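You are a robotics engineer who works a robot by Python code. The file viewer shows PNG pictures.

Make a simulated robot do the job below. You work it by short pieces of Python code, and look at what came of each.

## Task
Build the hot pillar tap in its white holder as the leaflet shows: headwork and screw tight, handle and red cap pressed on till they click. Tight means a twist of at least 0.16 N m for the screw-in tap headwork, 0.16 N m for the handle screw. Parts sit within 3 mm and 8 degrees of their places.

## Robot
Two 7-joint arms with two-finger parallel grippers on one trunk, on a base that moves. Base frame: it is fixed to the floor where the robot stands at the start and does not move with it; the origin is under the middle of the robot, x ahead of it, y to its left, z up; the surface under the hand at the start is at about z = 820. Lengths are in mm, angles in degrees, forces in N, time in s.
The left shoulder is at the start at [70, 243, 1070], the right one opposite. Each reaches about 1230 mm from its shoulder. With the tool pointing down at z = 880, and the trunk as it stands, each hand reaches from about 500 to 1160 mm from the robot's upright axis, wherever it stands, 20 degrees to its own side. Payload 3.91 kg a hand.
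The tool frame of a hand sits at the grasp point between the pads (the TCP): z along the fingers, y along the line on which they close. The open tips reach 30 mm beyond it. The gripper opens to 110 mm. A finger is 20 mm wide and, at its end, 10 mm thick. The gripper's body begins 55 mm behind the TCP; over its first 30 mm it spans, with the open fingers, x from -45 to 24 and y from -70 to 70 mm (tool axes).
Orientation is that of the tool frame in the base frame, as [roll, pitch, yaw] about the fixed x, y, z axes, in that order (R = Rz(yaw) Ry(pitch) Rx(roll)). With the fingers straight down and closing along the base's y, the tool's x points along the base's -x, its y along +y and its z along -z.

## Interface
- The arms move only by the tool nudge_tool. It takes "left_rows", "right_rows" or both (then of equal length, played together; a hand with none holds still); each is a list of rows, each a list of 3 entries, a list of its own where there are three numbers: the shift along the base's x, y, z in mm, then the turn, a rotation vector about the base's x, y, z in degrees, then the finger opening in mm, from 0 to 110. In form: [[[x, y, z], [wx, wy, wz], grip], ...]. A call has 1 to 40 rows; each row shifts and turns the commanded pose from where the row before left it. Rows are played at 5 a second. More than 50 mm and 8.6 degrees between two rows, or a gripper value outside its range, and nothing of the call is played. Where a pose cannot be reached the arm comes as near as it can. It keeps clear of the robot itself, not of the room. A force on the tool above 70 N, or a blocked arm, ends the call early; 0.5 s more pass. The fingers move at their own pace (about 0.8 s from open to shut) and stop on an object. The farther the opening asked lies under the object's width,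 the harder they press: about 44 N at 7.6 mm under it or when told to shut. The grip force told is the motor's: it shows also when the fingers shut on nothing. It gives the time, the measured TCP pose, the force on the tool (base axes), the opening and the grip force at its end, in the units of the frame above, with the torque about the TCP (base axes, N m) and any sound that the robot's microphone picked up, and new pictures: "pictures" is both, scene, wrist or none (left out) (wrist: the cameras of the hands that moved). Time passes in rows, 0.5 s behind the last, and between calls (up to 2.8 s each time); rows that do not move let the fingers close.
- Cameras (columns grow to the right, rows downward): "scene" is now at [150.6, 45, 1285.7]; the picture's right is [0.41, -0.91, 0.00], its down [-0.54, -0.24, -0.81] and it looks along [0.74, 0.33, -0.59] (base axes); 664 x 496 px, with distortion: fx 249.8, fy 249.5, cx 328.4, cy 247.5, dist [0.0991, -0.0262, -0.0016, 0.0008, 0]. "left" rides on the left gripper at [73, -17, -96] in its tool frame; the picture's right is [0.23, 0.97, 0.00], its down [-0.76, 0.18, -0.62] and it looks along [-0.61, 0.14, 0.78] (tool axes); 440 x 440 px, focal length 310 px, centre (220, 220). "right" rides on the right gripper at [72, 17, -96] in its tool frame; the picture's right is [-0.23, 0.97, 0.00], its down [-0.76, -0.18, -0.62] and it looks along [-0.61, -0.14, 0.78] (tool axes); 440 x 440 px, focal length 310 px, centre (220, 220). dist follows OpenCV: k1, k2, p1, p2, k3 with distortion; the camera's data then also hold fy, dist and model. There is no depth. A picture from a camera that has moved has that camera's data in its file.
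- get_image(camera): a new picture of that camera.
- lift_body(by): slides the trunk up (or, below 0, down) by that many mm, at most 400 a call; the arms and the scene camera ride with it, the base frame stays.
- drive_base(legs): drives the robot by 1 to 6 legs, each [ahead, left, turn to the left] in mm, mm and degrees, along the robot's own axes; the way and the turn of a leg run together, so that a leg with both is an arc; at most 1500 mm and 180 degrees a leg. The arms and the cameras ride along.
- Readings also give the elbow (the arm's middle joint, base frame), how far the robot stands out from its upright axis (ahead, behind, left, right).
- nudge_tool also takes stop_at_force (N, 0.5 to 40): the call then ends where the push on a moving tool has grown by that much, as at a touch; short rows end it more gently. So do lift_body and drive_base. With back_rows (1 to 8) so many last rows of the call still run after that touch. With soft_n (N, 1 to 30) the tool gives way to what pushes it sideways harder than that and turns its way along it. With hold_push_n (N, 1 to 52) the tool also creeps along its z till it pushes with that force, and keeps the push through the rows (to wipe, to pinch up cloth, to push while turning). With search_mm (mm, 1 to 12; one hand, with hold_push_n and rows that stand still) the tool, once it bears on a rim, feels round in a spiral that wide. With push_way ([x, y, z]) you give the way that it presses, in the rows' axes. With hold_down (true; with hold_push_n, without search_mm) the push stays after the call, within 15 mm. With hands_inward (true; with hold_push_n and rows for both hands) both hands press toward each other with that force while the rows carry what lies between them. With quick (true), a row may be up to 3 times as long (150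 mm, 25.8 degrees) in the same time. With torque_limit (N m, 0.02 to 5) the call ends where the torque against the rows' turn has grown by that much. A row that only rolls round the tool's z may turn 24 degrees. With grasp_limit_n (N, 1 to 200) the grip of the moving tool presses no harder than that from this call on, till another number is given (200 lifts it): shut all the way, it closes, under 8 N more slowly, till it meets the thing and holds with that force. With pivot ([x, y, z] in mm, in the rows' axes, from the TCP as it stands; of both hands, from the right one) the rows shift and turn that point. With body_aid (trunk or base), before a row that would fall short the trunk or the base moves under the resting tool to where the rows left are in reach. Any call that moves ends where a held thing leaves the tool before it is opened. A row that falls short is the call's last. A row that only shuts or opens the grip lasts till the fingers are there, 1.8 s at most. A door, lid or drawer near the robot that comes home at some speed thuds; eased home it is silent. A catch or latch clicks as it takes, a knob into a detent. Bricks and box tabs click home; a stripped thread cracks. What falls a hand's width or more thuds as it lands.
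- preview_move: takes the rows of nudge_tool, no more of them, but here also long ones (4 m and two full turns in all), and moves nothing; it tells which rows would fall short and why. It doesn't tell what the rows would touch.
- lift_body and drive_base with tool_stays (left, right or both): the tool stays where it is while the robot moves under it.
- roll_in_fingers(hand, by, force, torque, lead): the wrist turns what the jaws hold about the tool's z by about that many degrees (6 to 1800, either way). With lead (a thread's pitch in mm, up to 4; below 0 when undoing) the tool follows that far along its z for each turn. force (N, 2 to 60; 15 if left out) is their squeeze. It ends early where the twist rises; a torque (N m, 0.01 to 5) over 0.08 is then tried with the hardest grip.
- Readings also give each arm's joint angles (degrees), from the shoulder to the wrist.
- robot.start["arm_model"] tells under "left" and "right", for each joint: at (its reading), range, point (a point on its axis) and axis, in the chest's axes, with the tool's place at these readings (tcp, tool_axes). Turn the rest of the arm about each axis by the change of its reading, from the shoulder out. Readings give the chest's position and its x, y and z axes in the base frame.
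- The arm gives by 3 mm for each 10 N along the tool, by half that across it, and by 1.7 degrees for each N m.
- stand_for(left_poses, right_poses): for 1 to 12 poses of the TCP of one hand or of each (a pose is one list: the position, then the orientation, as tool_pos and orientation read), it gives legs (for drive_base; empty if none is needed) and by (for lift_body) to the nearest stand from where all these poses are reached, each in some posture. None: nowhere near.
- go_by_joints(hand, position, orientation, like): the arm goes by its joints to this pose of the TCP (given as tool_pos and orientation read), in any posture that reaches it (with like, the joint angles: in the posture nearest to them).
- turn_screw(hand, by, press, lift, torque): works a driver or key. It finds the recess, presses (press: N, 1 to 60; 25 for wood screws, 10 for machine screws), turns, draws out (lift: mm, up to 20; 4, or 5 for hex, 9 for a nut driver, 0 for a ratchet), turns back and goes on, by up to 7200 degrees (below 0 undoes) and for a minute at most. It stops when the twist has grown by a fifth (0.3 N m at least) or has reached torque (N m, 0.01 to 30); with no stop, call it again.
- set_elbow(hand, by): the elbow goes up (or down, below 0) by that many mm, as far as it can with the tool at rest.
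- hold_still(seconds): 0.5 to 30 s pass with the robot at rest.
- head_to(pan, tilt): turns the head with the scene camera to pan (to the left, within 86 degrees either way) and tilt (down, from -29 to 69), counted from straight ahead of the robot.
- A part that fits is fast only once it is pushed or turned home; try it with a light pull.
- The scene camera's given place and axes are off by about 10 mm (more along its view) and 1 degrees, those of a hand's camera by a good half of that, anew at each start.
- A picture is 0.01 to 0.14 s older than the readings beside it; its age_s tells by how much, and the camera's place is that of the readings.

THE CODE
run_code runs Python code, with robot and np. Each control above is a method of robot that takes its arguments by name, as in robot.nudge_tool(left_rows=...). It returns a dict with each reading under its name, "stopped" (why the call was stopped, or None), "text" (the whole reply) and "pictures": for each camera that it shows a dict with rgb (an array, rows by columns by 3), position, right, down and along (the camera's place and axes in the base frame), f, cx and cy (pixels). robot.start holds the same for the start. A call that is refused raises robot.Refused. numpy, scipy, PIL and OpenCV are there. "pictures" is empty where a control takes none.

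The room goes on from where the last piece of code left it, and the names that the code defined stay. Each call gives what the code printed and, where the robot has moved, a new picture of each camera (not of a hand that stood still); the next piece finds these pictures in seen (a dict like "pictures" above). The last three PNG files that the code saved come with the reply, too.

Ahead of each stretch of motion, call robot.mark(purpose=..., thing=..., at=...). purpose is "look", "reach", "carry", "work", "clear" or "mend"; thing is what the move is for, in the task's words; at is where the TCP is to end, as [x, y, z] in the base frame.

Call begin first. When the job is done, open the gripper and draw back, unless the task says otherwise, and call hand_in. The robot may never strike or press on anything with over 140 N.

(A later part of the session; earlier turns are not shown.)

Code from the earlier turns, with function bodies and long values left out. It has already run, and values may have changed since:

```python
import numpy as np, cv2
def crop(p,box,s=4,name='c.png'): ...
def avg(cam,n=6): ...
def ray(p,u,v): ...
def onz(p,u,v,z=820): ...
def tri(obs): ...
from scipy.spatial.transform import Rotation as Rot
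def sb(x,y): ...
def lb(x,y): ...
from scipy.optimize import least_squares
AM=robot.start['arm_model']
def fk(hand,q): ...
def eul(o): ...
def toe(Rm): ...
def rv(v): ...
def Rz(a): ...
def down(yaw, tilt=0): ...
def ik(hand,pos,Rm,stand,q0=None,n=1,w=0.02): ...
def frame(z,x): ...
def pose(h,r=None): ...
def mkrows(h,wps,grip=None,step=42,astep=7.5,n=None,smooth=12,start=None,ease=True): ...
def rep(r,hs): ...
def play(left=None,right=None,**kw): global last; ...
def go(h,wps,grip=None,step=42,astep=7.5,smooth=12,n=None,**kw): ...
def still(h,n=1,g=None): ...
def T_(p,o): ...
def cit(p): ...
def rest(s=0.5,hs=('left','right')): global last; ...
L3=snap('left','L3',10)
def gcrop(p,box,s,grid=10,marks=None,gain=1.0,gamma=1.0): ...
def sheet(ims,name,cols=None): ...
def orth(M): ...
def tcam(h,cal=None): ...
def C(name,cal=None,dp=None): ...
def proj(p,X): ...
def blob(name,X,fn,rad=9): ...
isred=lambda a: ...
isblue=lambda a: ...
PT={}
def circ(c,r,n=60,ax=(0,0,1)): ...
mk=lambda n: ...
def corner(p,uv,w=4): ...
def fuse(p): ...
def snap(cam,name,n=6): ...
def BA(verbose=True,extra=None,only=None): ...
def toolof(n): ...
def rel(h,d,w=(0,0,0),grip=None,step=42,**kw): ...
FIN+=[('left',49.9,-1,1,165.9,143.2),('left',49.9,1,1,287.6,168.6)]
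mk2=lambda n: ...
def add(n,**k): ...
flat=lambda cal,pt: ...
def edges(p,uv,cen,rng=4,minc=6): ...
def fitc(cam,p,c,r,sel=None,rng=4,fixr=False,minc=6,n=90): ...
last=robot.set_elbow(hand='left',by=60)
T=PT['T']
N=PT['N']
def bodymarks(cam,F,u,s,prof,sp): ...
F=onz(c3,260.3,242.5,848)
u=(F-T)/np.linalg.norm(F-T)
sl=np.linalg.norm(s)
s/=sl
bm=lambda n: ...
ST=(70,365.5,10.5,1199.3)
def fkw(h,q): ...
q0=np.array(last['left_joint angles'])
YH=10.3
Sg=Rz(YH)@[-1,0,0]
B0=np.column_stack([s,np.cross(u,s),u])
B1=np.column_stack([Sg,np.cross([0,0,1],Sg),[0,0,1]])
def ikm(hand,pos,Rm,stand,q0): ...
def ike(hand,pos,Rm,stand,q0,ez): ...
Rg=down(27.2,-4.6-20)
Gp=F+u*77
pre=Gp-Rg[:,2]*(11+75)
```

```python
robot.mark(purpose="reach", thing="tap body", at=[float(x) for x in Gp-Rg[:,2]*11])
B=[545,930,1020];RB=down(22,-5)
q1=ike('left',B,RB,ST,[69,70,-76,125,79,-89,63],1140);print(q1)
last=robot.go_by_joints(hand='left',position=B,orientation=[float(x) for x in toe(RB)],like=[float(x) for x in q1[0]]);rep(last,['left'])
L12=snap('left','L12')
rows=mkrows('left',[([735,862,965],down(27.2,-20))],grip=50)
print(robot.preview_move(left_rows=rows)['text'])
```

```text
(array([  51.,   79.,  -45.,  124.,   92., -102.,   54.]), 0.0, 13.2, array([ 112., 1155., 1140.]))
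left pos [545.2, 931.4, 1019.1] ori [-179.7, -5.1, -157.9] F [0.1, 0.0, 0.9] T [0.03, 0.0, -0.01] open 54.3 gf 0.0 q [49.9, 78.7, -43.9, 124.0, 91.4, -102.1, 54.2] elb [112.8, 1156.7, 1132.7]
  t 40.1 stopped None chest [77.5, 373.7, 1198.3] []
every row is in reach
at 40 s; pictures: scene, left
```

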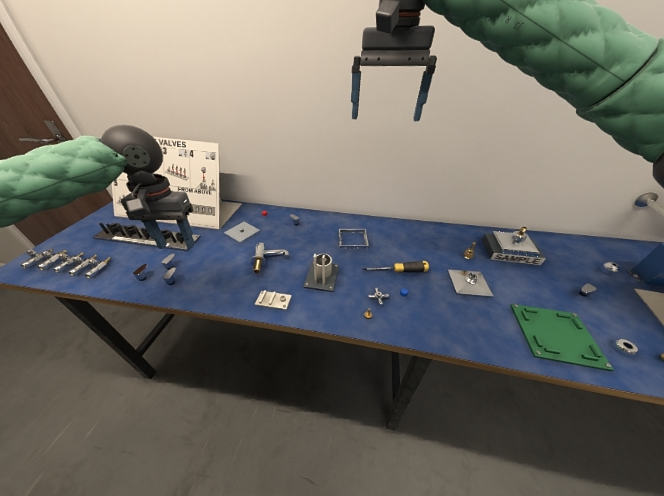

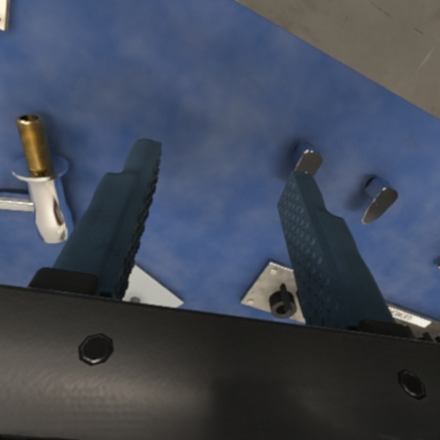

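```python
go('left',[([700,885,985],down(26,-17)),([772,874,930],down(27.2,-23))],grip=48)
L13=snap('left','L13')
prof=[(-np.linalg.norm(F-T),10,'red'),(0,23,'red'),(20,12.5,'lime'),(68,15,'cyan'),(90,13.5,'red')];sp=(48,sl,(N-F)@u)
sheet([gcrop(L13,(60,0,330,270),5,marks=bm('L13'))],'a.png')
sheet([gcrop(L13,(60,0,330,270),5,grid=0)],'b.png')
sheet([gcrop(L12,(0,100,100,260),6,marks=bm('L12'))],'c.png')
```

```text
left pos [770.1, 874.1, 931.8] ori [179.6, -23.0, -152.7] F [0.5, 0.0, 0.3] T [0.01, -0.01, 0.03] open 48.3 gf 0.0 q [74.1, 52.2, -75.7, 89.4, 98.4, -105.1, 55.1] elb [359.1, 1080.3, 1110.3]
  t 42.3 stopped None chest [80.6, 374.0, 1199.2] ["left joints allow a turn about the tool's z of: [220.0, -120.0]"]
at 42 s; pictures: scene, left, a.png, b.png, c.png
```

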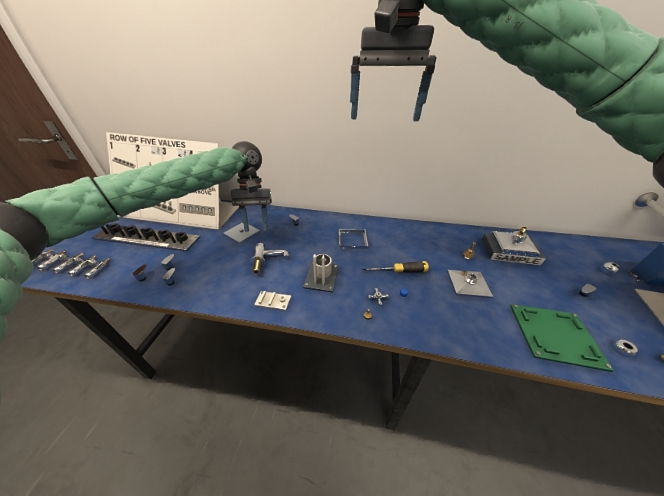

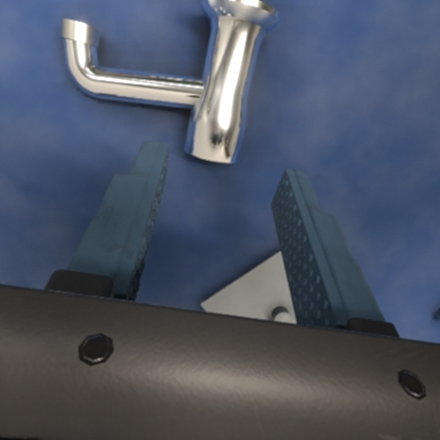

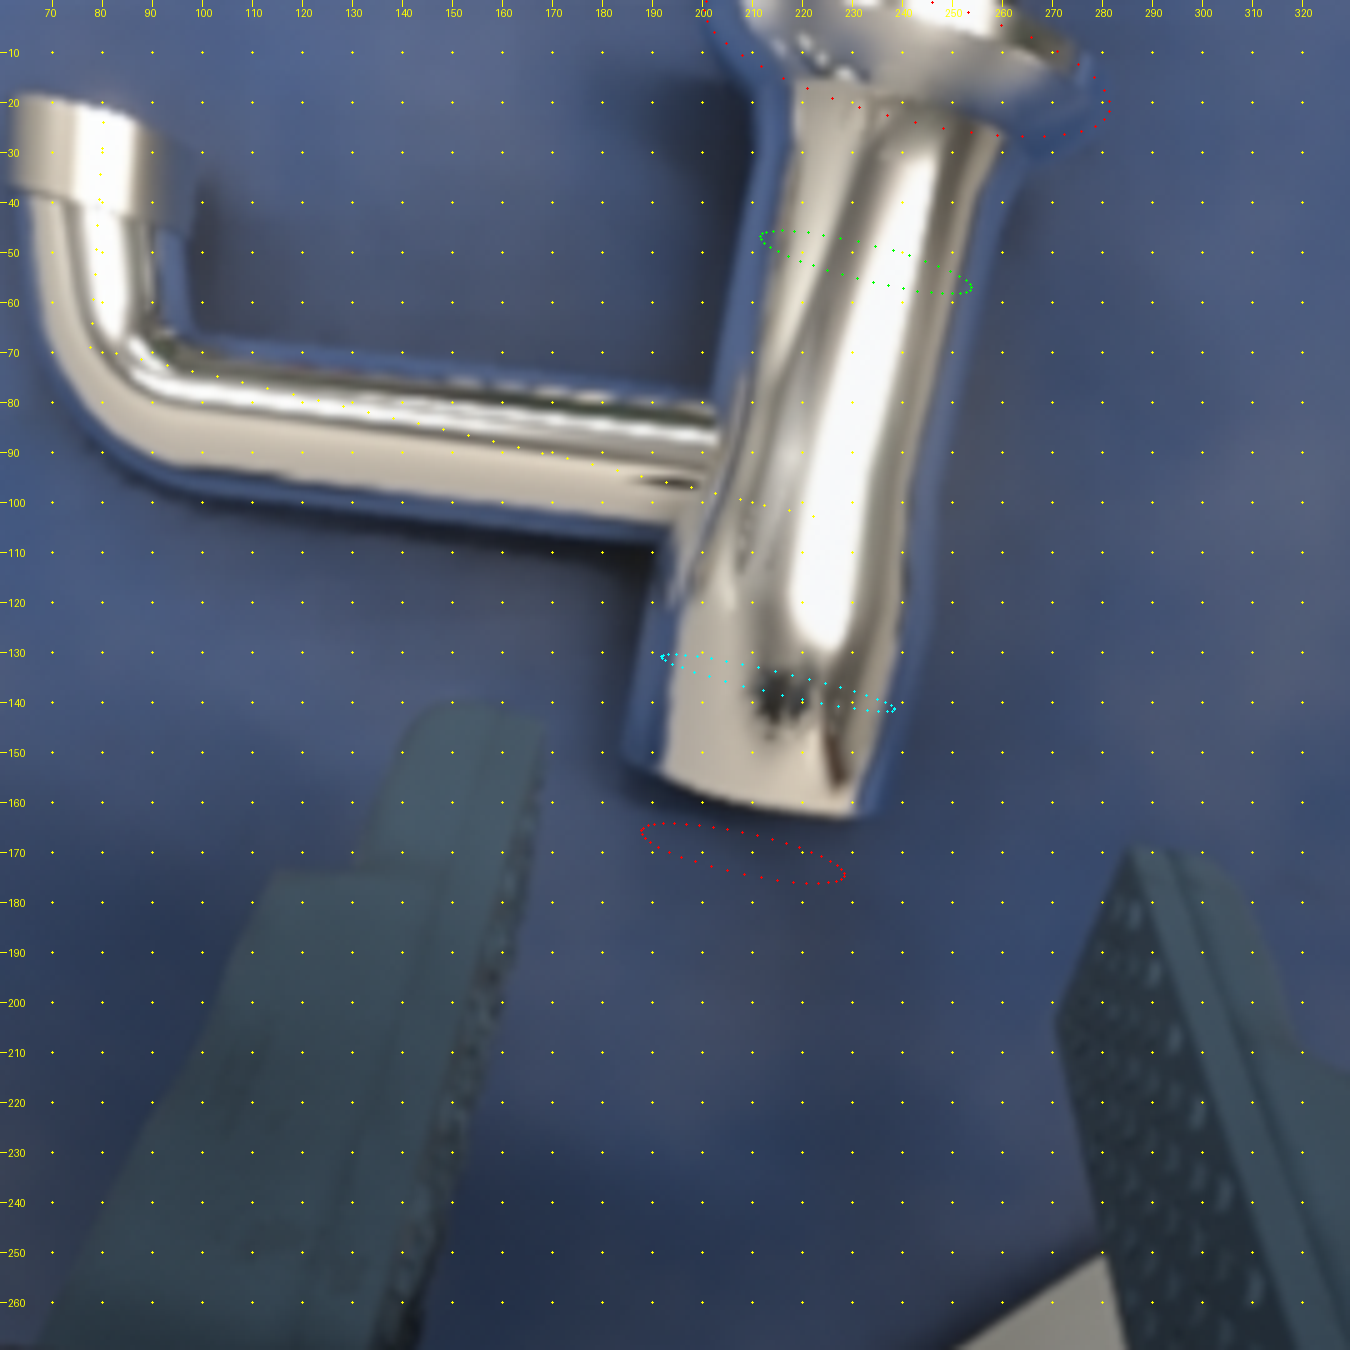

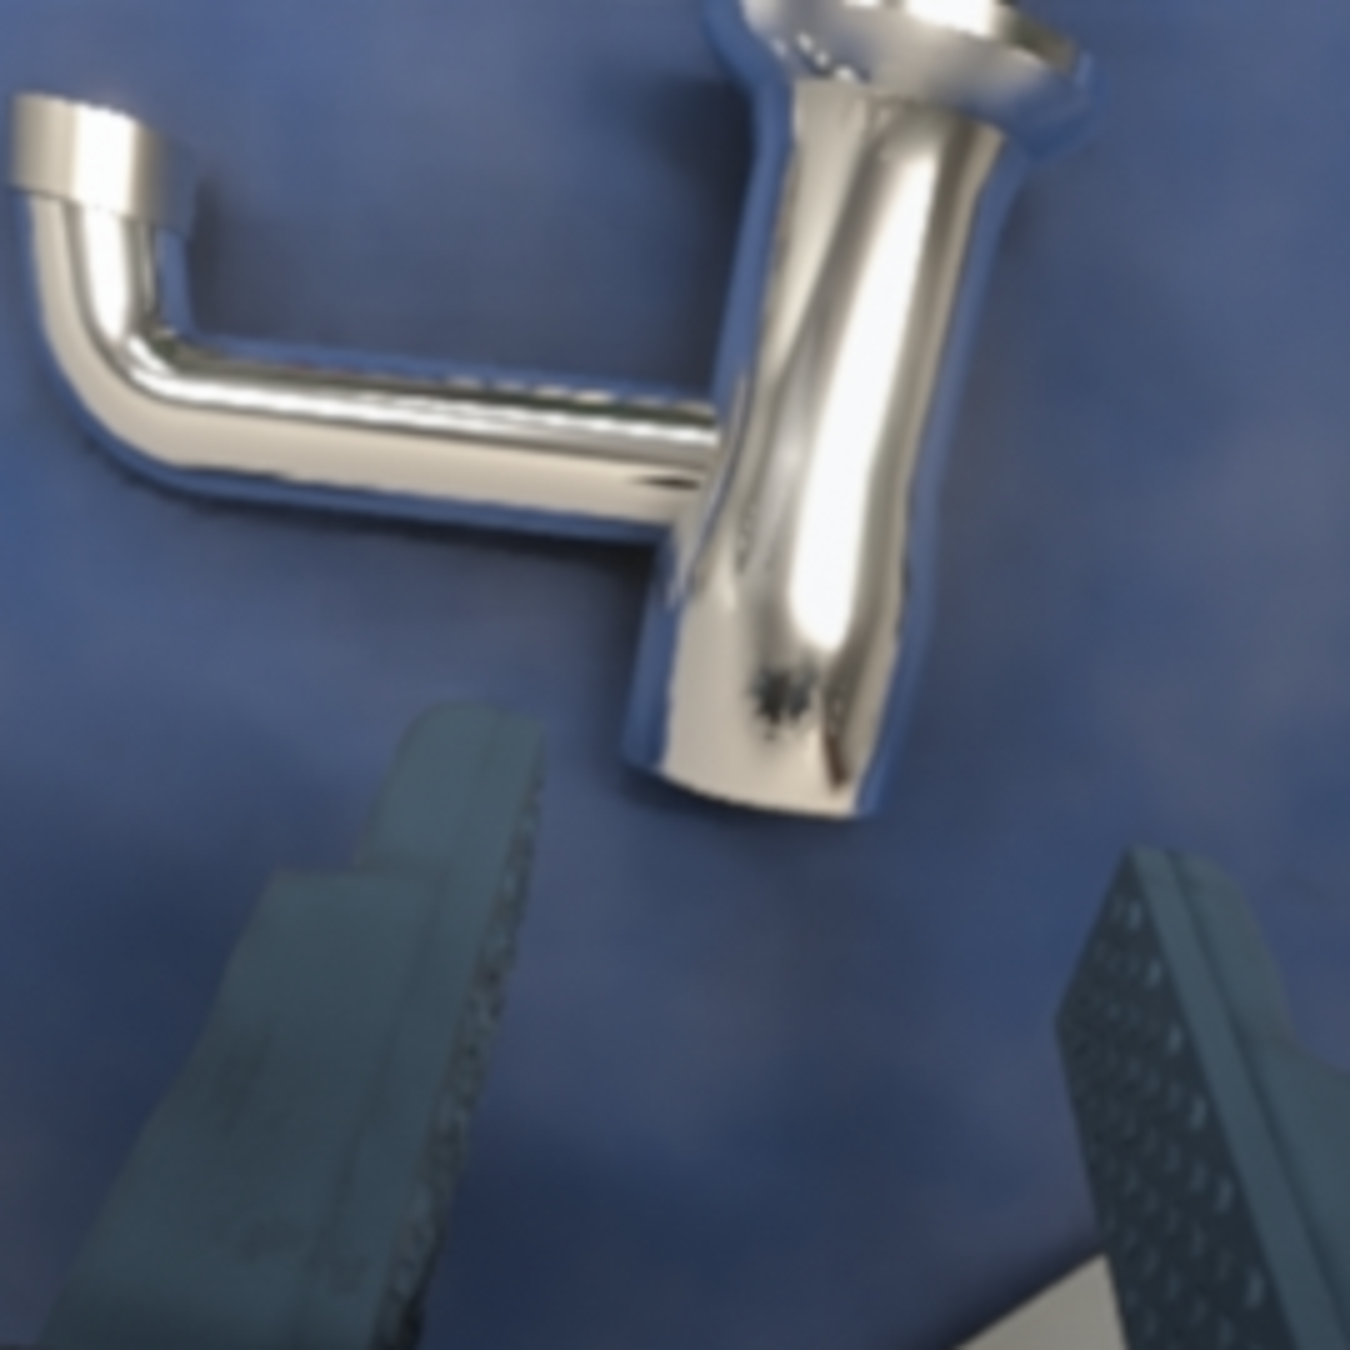

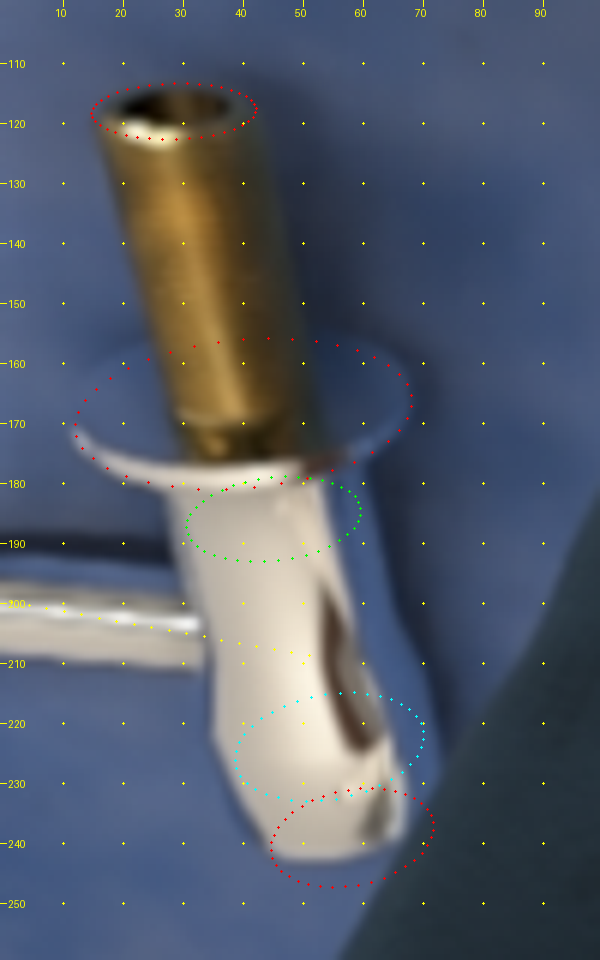

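```python
def hr(cam,uv,F,u):
    o,d=ray(cam,*uv);n=np.cross(d,u);n/=np.linalg.norm(n)
    x=np.linalg.solve(np.column_stack([u,n,-d]),o-F);return x[:2]
c=C('L13')
for uv in [(211,30),(208,50),(203,76),(191.5,110),(187.5,128),(184.3,148),(264.5,35),(258,55),(252,80),(247.5,105),(245.8,125),(240.5,145),(235.5,161),(185,151.5),(234.5,162),(280.5,18)]: print(uv,hr(c,uv,F,u))
print('spout');
for uv in [(100,67),(200,78),(100,98),(190,108.5),(82,23.5),(80,41)]:
    o,d=ray(c,*uv);x=np.linalg.solve(np.column_stack([u,s,-d]),o-F);print(uv,x[:2])
for n,l in dict(L12=[(27,182),(30.5,196),(34.5,222),(61,178),(65.5,198),(73,220),(15.5,123),(26,165),(44,125),(51.5,162)],L3=[(246.5,260),(246,282),(272,262),(274.5,280),(250,215),(272.5,215),(249.8,240),(271,240)]).items():
    for uv in l: print(n,uv,hr(C(n),uv,F,u))
print(tri([(C('L12'),28.7,117.6),(C('L3'),261.3,208.4),(C('L4'),286,278)]))
print(tri([(C('L12'),39.8,167),(C('L3'),260.3,242.0)]))
sheet([gcrop(L12,(0,100,100,260),7,gain=1.8),gcrop(L3,(230,190,300,310),9,gain=1.8)],'c.png')
```

```text
(211, 30) [11.95 14.54]
(208, 50) [22.08 14.17]
(203, 76) [36.01 14.3 ]
(191.5, 110) [56.   17.42]
(187.5, 128) [66.87 17.9 ]
(184.3, 148) [79.29 17.69]
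(264.5, 35) [  7.94 -15.55]
(258, 55) [ 18.44 -14.55]
(252, 80) [ 31.93 -14.46]
(247.5, 105) [ 45.93 -15.25]
(245.8, 125) [ 57.4  -17.06]
(240.5, 145) [ 69.84 -16.73]
(235.5, 161) [ 80.32 -15.98]
(185, 151.5) [81.36 16.87]
(234.5, 162) [ 81.09 -15.5 ]
(280.5, 18) [ -1.61 -21.99]
spout
(100, 67) [44.11 75.19]
(200, 78) [37.35 15.9 ]
(100, 98) [61.33 73.71]
(190, 108.5) [55.41 18.59]
(82, 23.5) [23.81 87.27]
(80, 41) [32.91 87.83]
L12 (27, 182) [12.6  14.07]
L12 (30.5, 196) [28.42 14.49]
L12 (34.5, 222) [59.94 17.46]
L12 (61, 178) [ 13.25 -14.81]
L12 (65.5, 198) [ 37.25 -15.18]
L12 (73, 220) [ 66.98 -18.09]
L12 (15.5, 123) [-44.07  10.34]
L12 (26, 165) [-4.82 11.14]
L12 (44, 125) [-40.82 -10.11]
L12 (51.5, 162) [-4.86 -9.66]
L3 (246.5, 260) [28.54 14.4 ]
L3 (246, 282) [69.91 15.32]
L3 (272, 262) [ 29.92 -13.37]
L3 (274.5, 280) [ 61.99 -17.8 ]
L3 (250, 215) [-38.79  10.56]
L3 (272.5, 215) [-39.69 -10.48]
L3 (249.8, 240) [-3.73 10.77]
L3 (271, 240) [ -5.05 -10.68]
(array([646.58, 809.64, 851.88]), [0.23, 0.36, 0.13])
(array([687.66, 830.56, 849.02]), [0.21, 0.21])
at 42 s; pictures: c.png
```

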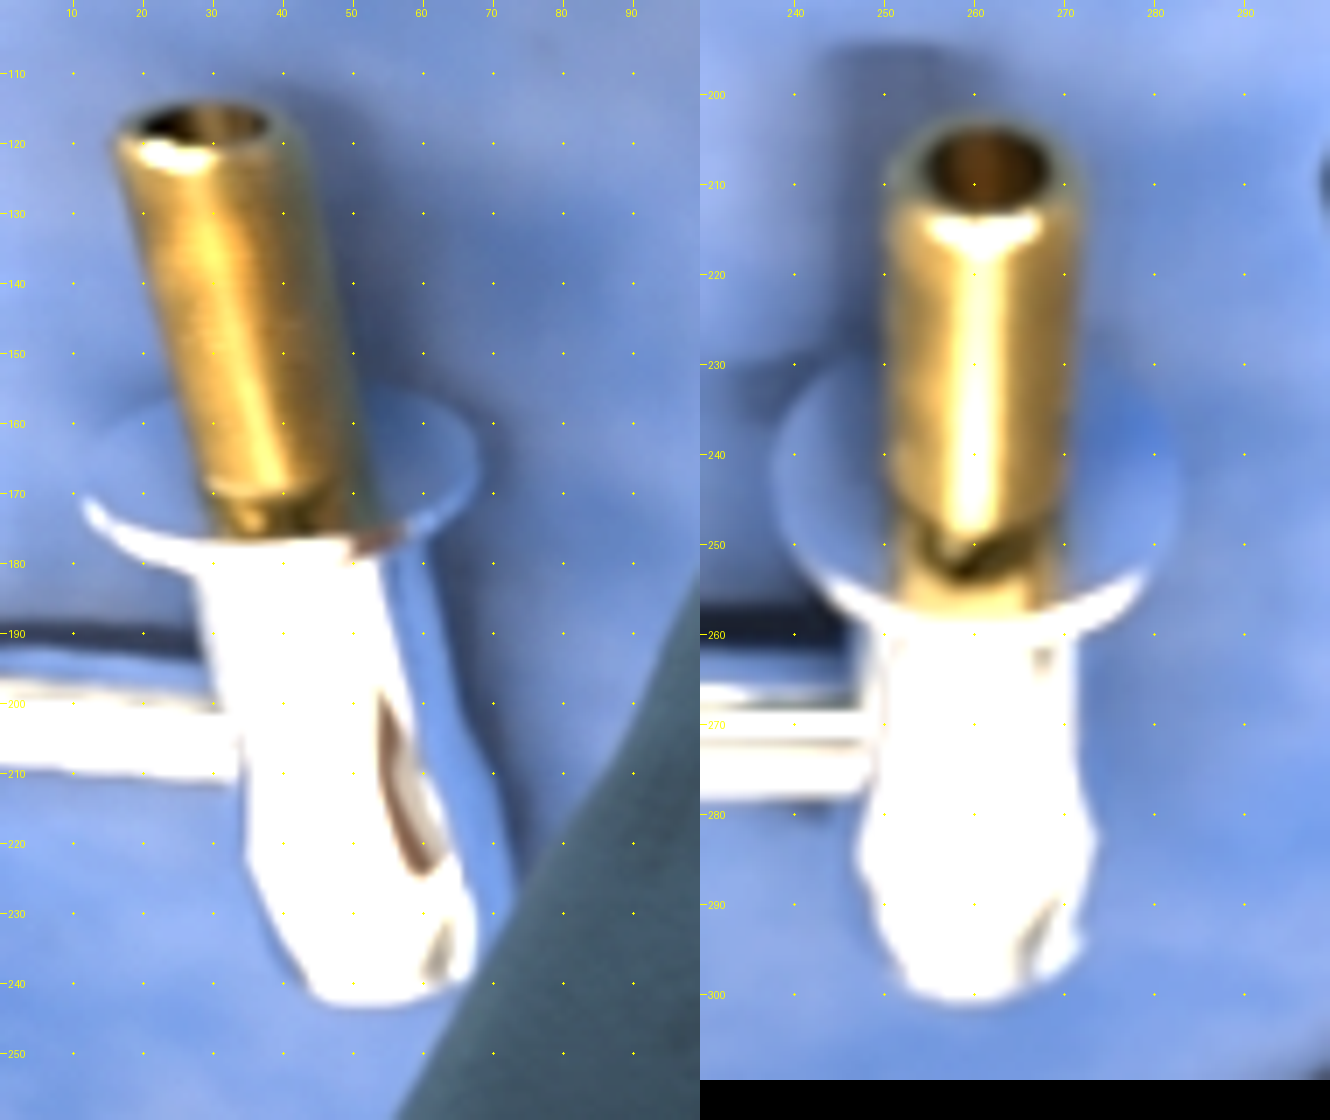

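```python
top=F+u*81.3+s*0.7;u=(top-T)/np.linalg.norm(top-T);F=T+u*47.5
s=(N-F)-u*((N-F)@u);s/=np.linalg.norm(s)
yaw=np.degrees(np.arctan2(u[1],u[0]));tl=np.degrees(np.arcsin(u[2]));print(yaw,tl)
Rg=down(yaw,tl-20);Gp=F+u*72;tg=Gp-Rg[:,2]*13.7
t,Rm=toolof('L13')
def gofrom(h,name,wps,grip=None,step=42,astep=7.5,smooth=12,n=None,**kw):
    return play(**{h:mkrows(h,wps,grip,step,astep,n=n,smooth=smooth,start=toolof(name))},**kw)
gofrom('left','L13',[(tg-Rg[:,2]*42,Rg)],grip=44,step=30)
L14=snap('left','L14')
prof=[(-47.5,10,'red'),(-2.5,23,'red'),(20,14.3,'lime'),(58,17.2,'cyan'),(81.3,16.5,'red')];sp=(48,sl,(N-F)@u)
sheet([gcrop(L14,(60,0,330,270),4.5,marks=bm('L14'))],'a.png')
t,Rm=toolof('L14');print(Rm.T@(Gp-t),Rm.T@u)
```

```text
26.896190060930266 -4.567428087424097
left pos [775.7, 875.2, 892.5] ori [-179.9, -24.4, -153.3] F [0.1, 0.3, 0.1] T [0.02, 0.0, 0.03] open 45.0 gf 0.1 q [71.6, 51.1, -76.0, 86.9, 97.4, -103.7, 52.6] elb [364.1, 1076.5, 1091.3]
  t 43.3 stopped None chest [81.0, 373.9, 1199.2] ["left joints allow a turn about the tool's z of: [220.0, -120.0]"]
[ 3.03 -0.66 56.35] [-0.94  0.   -0.34]
at 43 s; pictures: scene, left, a.png
```

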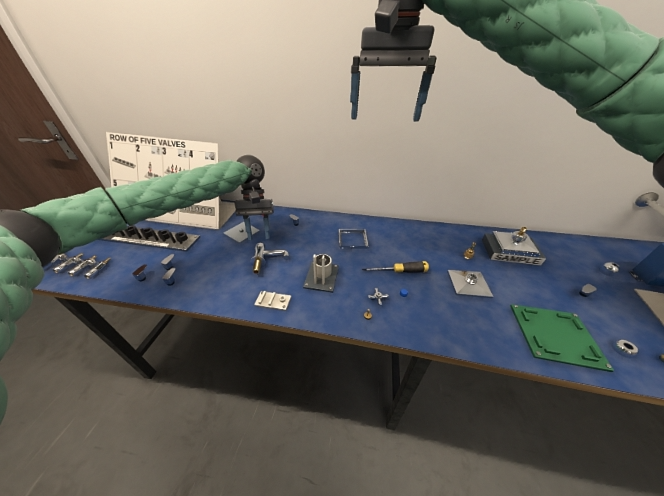

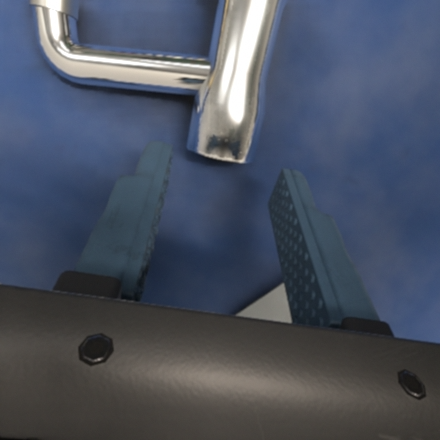

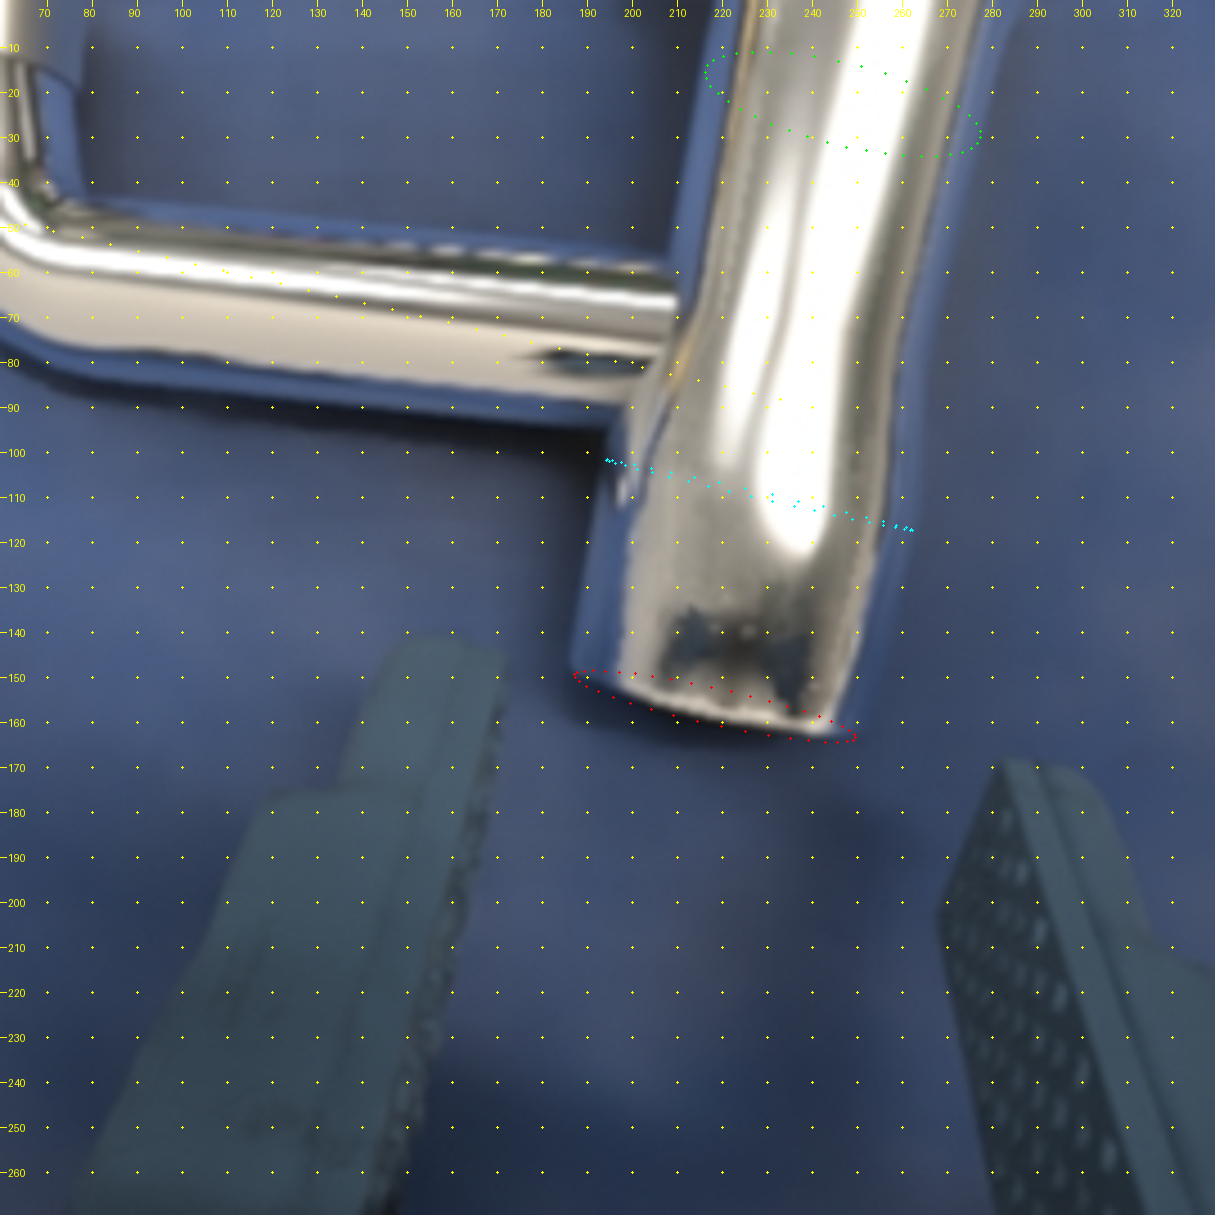

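```python
r=gofrom('left','L14',[(tg-Rg[:,2]*25+Rg[:,0]*0.5,Rg),(tg+Rg[:,0]*0.5,Rg)],grip=45,step=12,smooth=3,stop_at_force=5)
L15=snap('left','L15');t,Rm=toolof('L15');print(Rm.T@(Gp-t),Rm.T@u)
if not r['stopped']:
    play(left=still('left',3,0),grasp_limit_n=200)
L16=snap('left','L16')
sheet([gcrop(L15,(100,0,340,270),3.2,marks=bm('L15')),gcrop(L16,(100,0,340,270),3.2,marks=bm('L16'))],'a.png')
```

```text
left pos [756.4, 862.8, 855.8] ori [-179.9, -24.4, -153.4] F [0.0, 0.1, 0.3] T [0.0, 0.01, -0.05] open 45.0 gf 0.1 q [68.7, 51.8, -76.4, 89.4, 96.2, -100.9, 53.7] elb [353.4, 1081.0, 1076.6]
  t 45.4 stopped None chest [81.0, 374.0, 1199.2] ["left joints allow a turn about the tool's z of: [220.0, -120.0]"]
[-2.81  2.07 13.18] [-0.94  0.   -0.34]
left pos [756.6, 863.2, 855.5] ori [-179.8, -24.5, -153.5] F [-1.0, 1.1, -0.6] T [0.01, -0.02, -0.02] open 34.5 gf 44.0 q [68.7, 51.8, -76.3, 89.3, 96.2, -100.9, 53.5] elb [351.6, 1078.1, 1075.9]
  t 46.4 stopped None chest [81.0, 374.0, 1199.1] ['left_mean force: [-0.39, 0.22, 0.16]', 'right_mean force: [0.15, -0.02, -0.09]', "left joints allow a turn about the tool's z of: [220.0, -120.0]"]
at 46 s; pictures: scene, left, a.png
```

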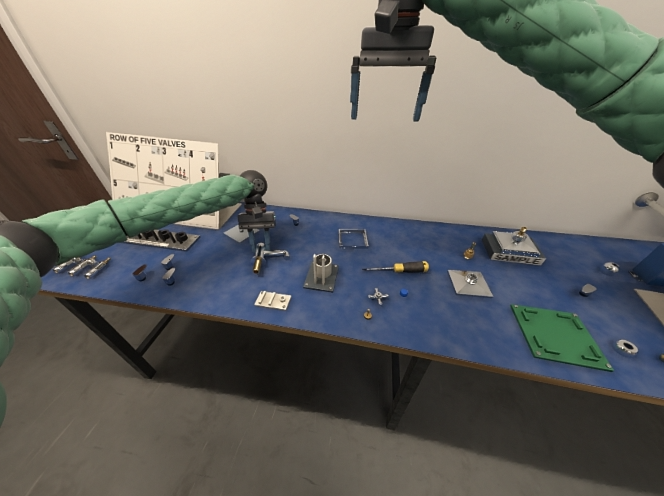

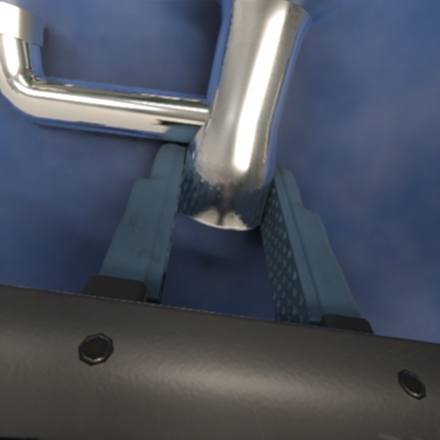

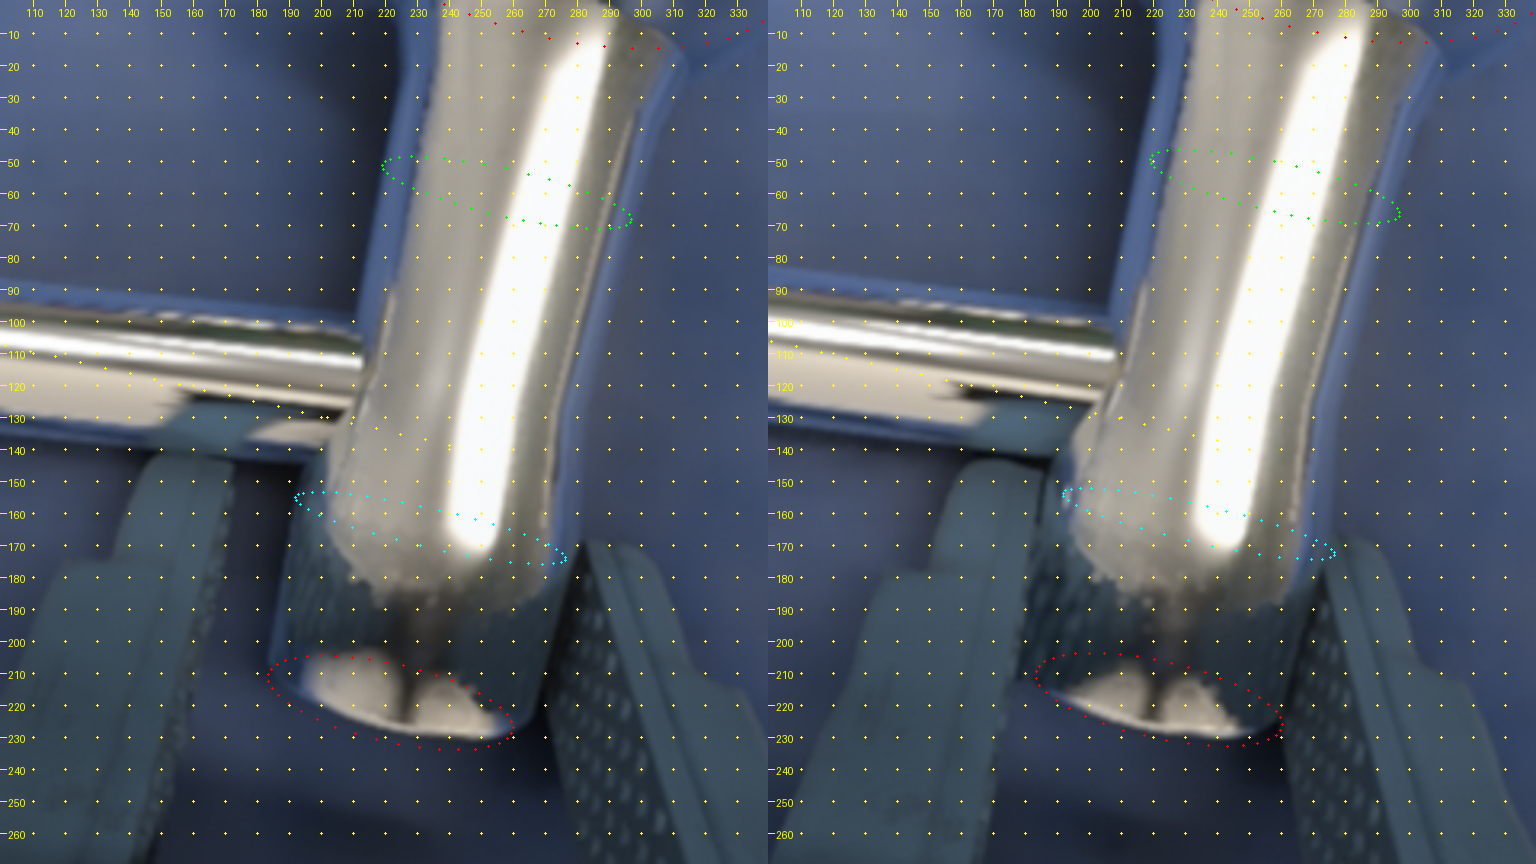

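```python
t,Rm=toolof('L15')
u_t=Rm.T@u;u_t[1]=0;u_t/=np.linalg.norm(u_t);s_t=Rm.T@s;s_t-=u_t*(s_t@u_t);s_t/=np.linalg.norm(s_t);G_t=np.array([-2,0,13.2]);T_t=G_t-u_t*(72+47.5)
Bt=np.column_stack([s_t,np.cross(u_t,s_t),u_t]);Rp=B1@Bt.T
H=PT['H'].copy()
tp=np.array([H[0],H[1],912])-Rp@T_t;print(tp,toe(Rp),Rp[:,2])
J=tri([(C('L0'),*lb(307,126)),(C('L1'),466/3-.5,40+245/3-.5),(C('S4'),200+841/5-.5,180+677/5-.5),(C('S0'),*sb(704,517))]);print(J)
def both(lw,rw,lg=None,rg=None,step=42,smooth=14):
    n=max(len(mkrows('left',lw,step=step)),len(mkrows('right',rw,step=step)))
    return dict(left=mkrows('left',lw,lg,n=n,step=step,smooth=smooth),right=mkrows('right',rw,rg,n=n,step=step,smooth=smooth))
p,Rm=pose('left')
rows=both([(p+[3,2,70],Rm),([735,760,1045],Rp),(tp,Rp)],[([637,517,1005],down(50,12))],rg=70)
print(len(rows['left']),robot.preview_move(left_rows=rows['left'],right_rows=rows['right'])['text'])
```

```text
[ 733.15  641.6  1034.09] [-180.     70.21   93.42] [ 0.06 -0.94 -0.34]
(array([632.76, 458.54, 829.94]), [0.16, 1.08, 1.2, 0.55])
24 every row is in reach
at 46 s; pictures: scene
```

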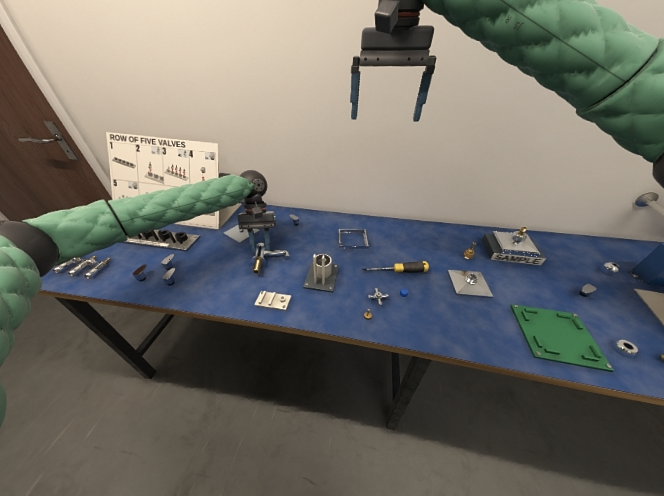

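```python
robot.mark(purpose="carry", thing="tap body into the white holder", at=[733,641.6,963])
play(**rows)
rest()
L17=snap('left','L17');R3=snap('right','R3');S6=snap('scene','S6')
def bodyw(n):
    t,Rm=toolof(n);uu=Rm@u_t;return t+Rm@G_t-uu*72,uu,Rm@s_t
Fw,uw,sw=bodyw('L17');print(Fw-uw*47.5,uw,sw)
hm=lambda n:[(proj(C(n),circ(H,27.3)),'lime'),(proj(C(n),[PT[k] for k in ('b1','b2','b3','b4','qL1','qL2','qR1','qR2')]),'lime')]
sheet([gcrop(R3,(110,130,330,320),6,marks=bodymarks(C('R3'),Fw,uw,sw,prof,sp)+hm('R3'))],'a.png')
sheet([gcrop(S6,(280,185,370,300),8,marks=bodymarks(C('S6'),Fw,uw,sw,prof,sp)+hm('S6'))],'b.png')
tm=bodymarks(tcam('left'),G_t-u_t*72,u_t,s_t,prof,sp)
sheet([gcrop(L16,(0,0,340,270),2.3,marks=tm),gcrop(L17,(0,0,340,270),2.3,marks=tm)],'c.png')
```

```text
left pos [732.0, 644.8, 1031.9] ori [-179.2, 70.2, 94.1] F [0.1, 0.2, -3.5] T [0.09, -0.03, -0.02] open 34.4 gf 44.2 q [49.4, 52.0, -47.9, 110.0, 126.3, -61.0, -59.2] elb [296.8, 1073.7, 988.2]
right pos [635.7, 514.3, 1007.1] ori [179.9, 11.9, -130.4] F [0.1, -0.2, 0.5] T [0.0, -0.06, 0.01] open 70.1 gf 0.1 q [88.9, 30.8, -89.1, 126.2, -101.0, 84.2, -123.2] elb [701.2, -8.8, 1191.0]
  t 52.3 stopped None chest [78.1, 372.6, 1199.3] ["left joints allow a turn about the tool's z of: [120.0, -260.0]", "right joints allow a turn about the tool's z of: [300.0, -50.0]"]
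left pos [732.1, 645.0, 1031.8] ori [-179.1, 70.1, 94.2] F [0.7, 0.1, -3.8] T [0.1, -0.07, -0.01] open 34.4 gf 44.3 q [49.4, 52.0, -47.9, 110.0, 126.3, -61.0, -59.2] elb [296.8, 1073.7, 988.2]
right pos [635.7, 514.4, 1007.0] ori [179.9, 11.9, -130.4] F [0.1, 0.3, -0.3] T [0.0, -0.01, 0.02] open 70.1 gf 0.0 q [88.9, 30.8, -89.1, 126.1, -101.0, 84.2, -123.2] elb [701.2, -8.8, 1191.0]
  t 52.8 stopped None chest [78.2, 372.7, 1199.3] ['left_mean force: [-0.13, 0.3, -3.44]', 'right_mean force: [-0.06, 0.07, 0.31]']
[731.9  632.1  909.74] [ 0.01 -0.    1.  ] [-0.98 -0.18  0.01]
at 53 s; pictures: scene, right, left, a.png, b.png, c.png
```

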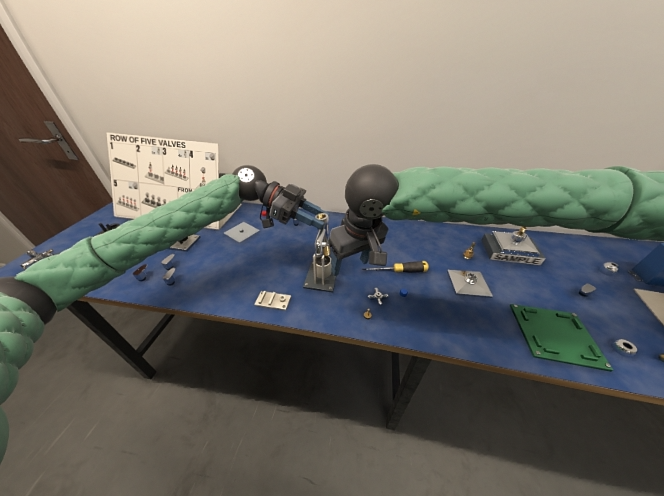

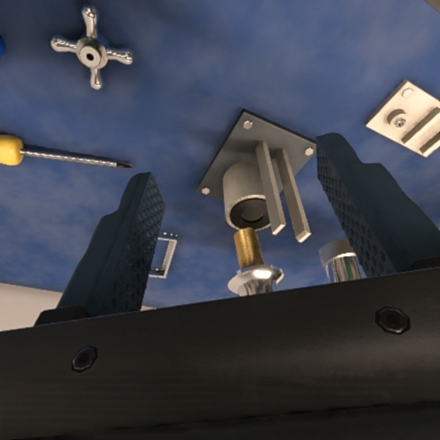

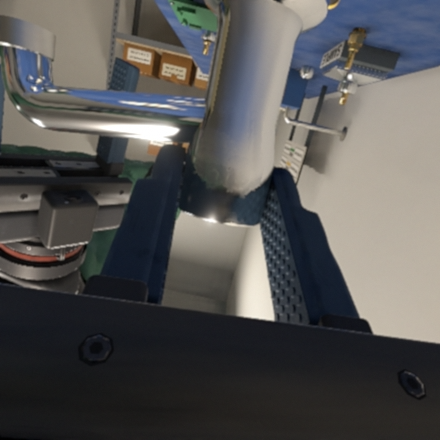

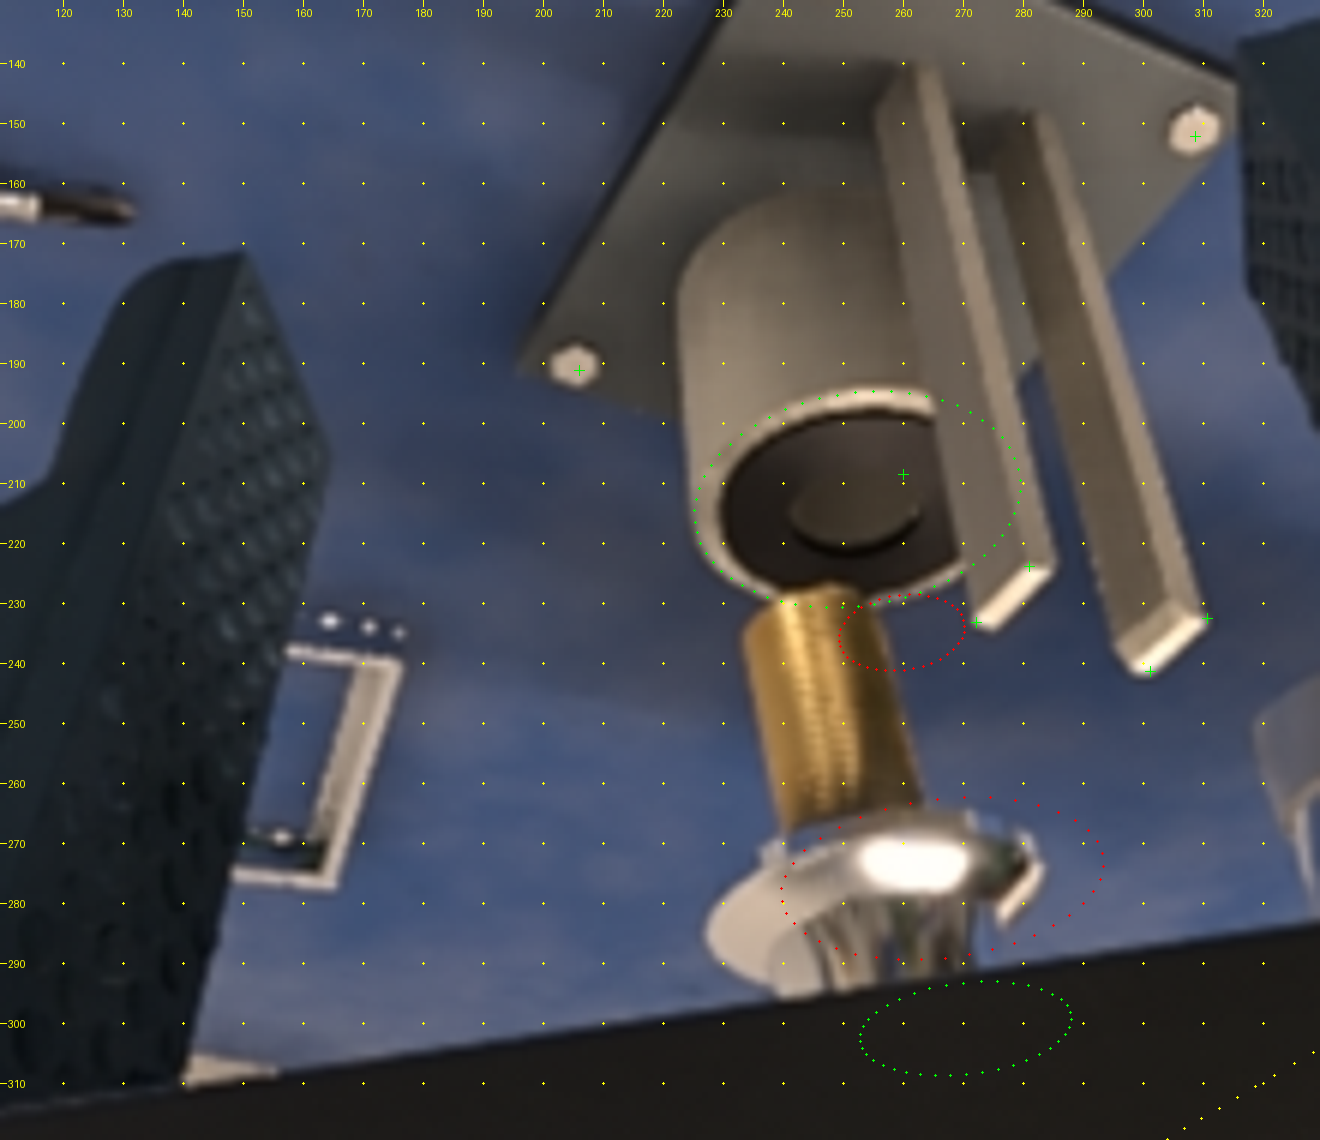

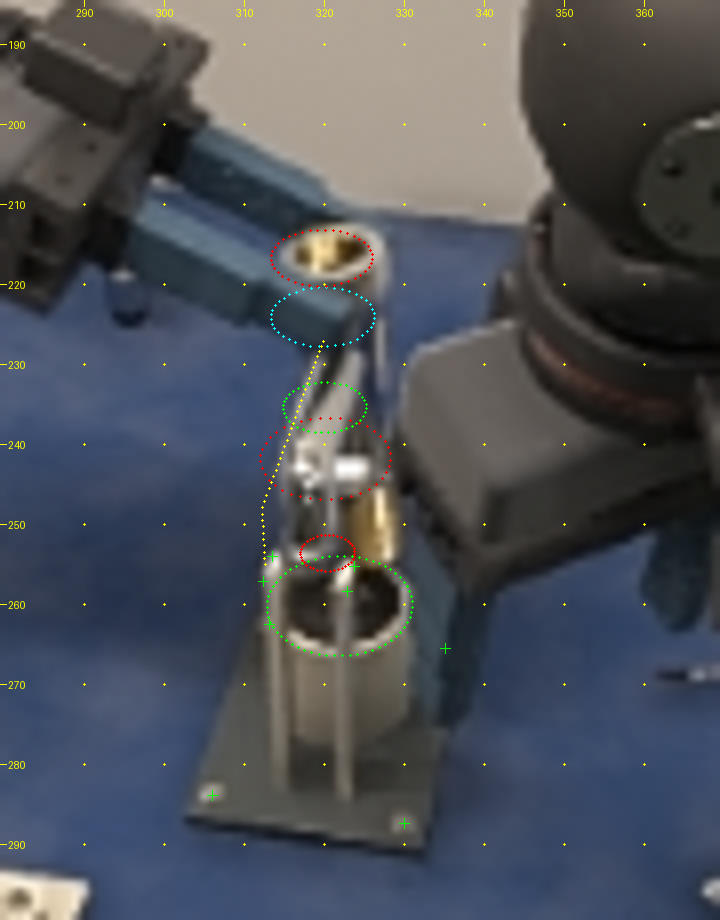

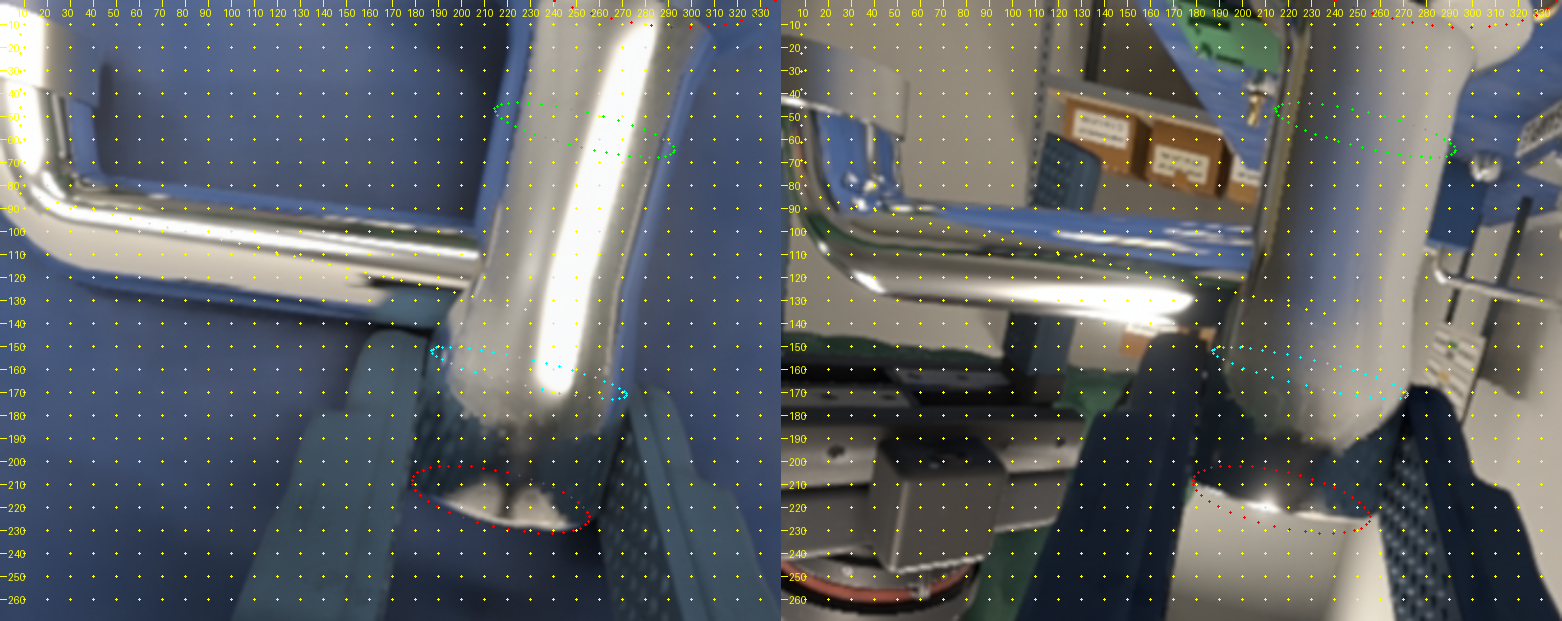

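```python
add('R3',b4=(205.3,190.7),b2=(308.5,151.7),qR1=(280.6,223.2),qR2=(271.5,232.8),qL1=(310.8,232.5),qL2=(301,242))
add('S6',b1=(329.8,287.4),b2=(305.8,283.7))
FIN+=[('right',70.1,-1,1,150.2,171),('right',70.1,-1,-1,164.8,205),('right',70.1,1,1,315.8,136)]
sheet([gcrop(R3,(300,225,380,295),8),gcrop(R3,(355,70,440,165),7),gcrop(R3,(225,100,295,150),8),gcrop(L17,(0,0,110,140),5)],'a.png',2)
sheet([gcrop(R3,(30,0,150,100),10)],'b.png')
sheet([gcrop(L17,(160,0,340,240),5)],'c.png')
```

```text
at 53 s; pictures: a.png, b.png, c.png
```

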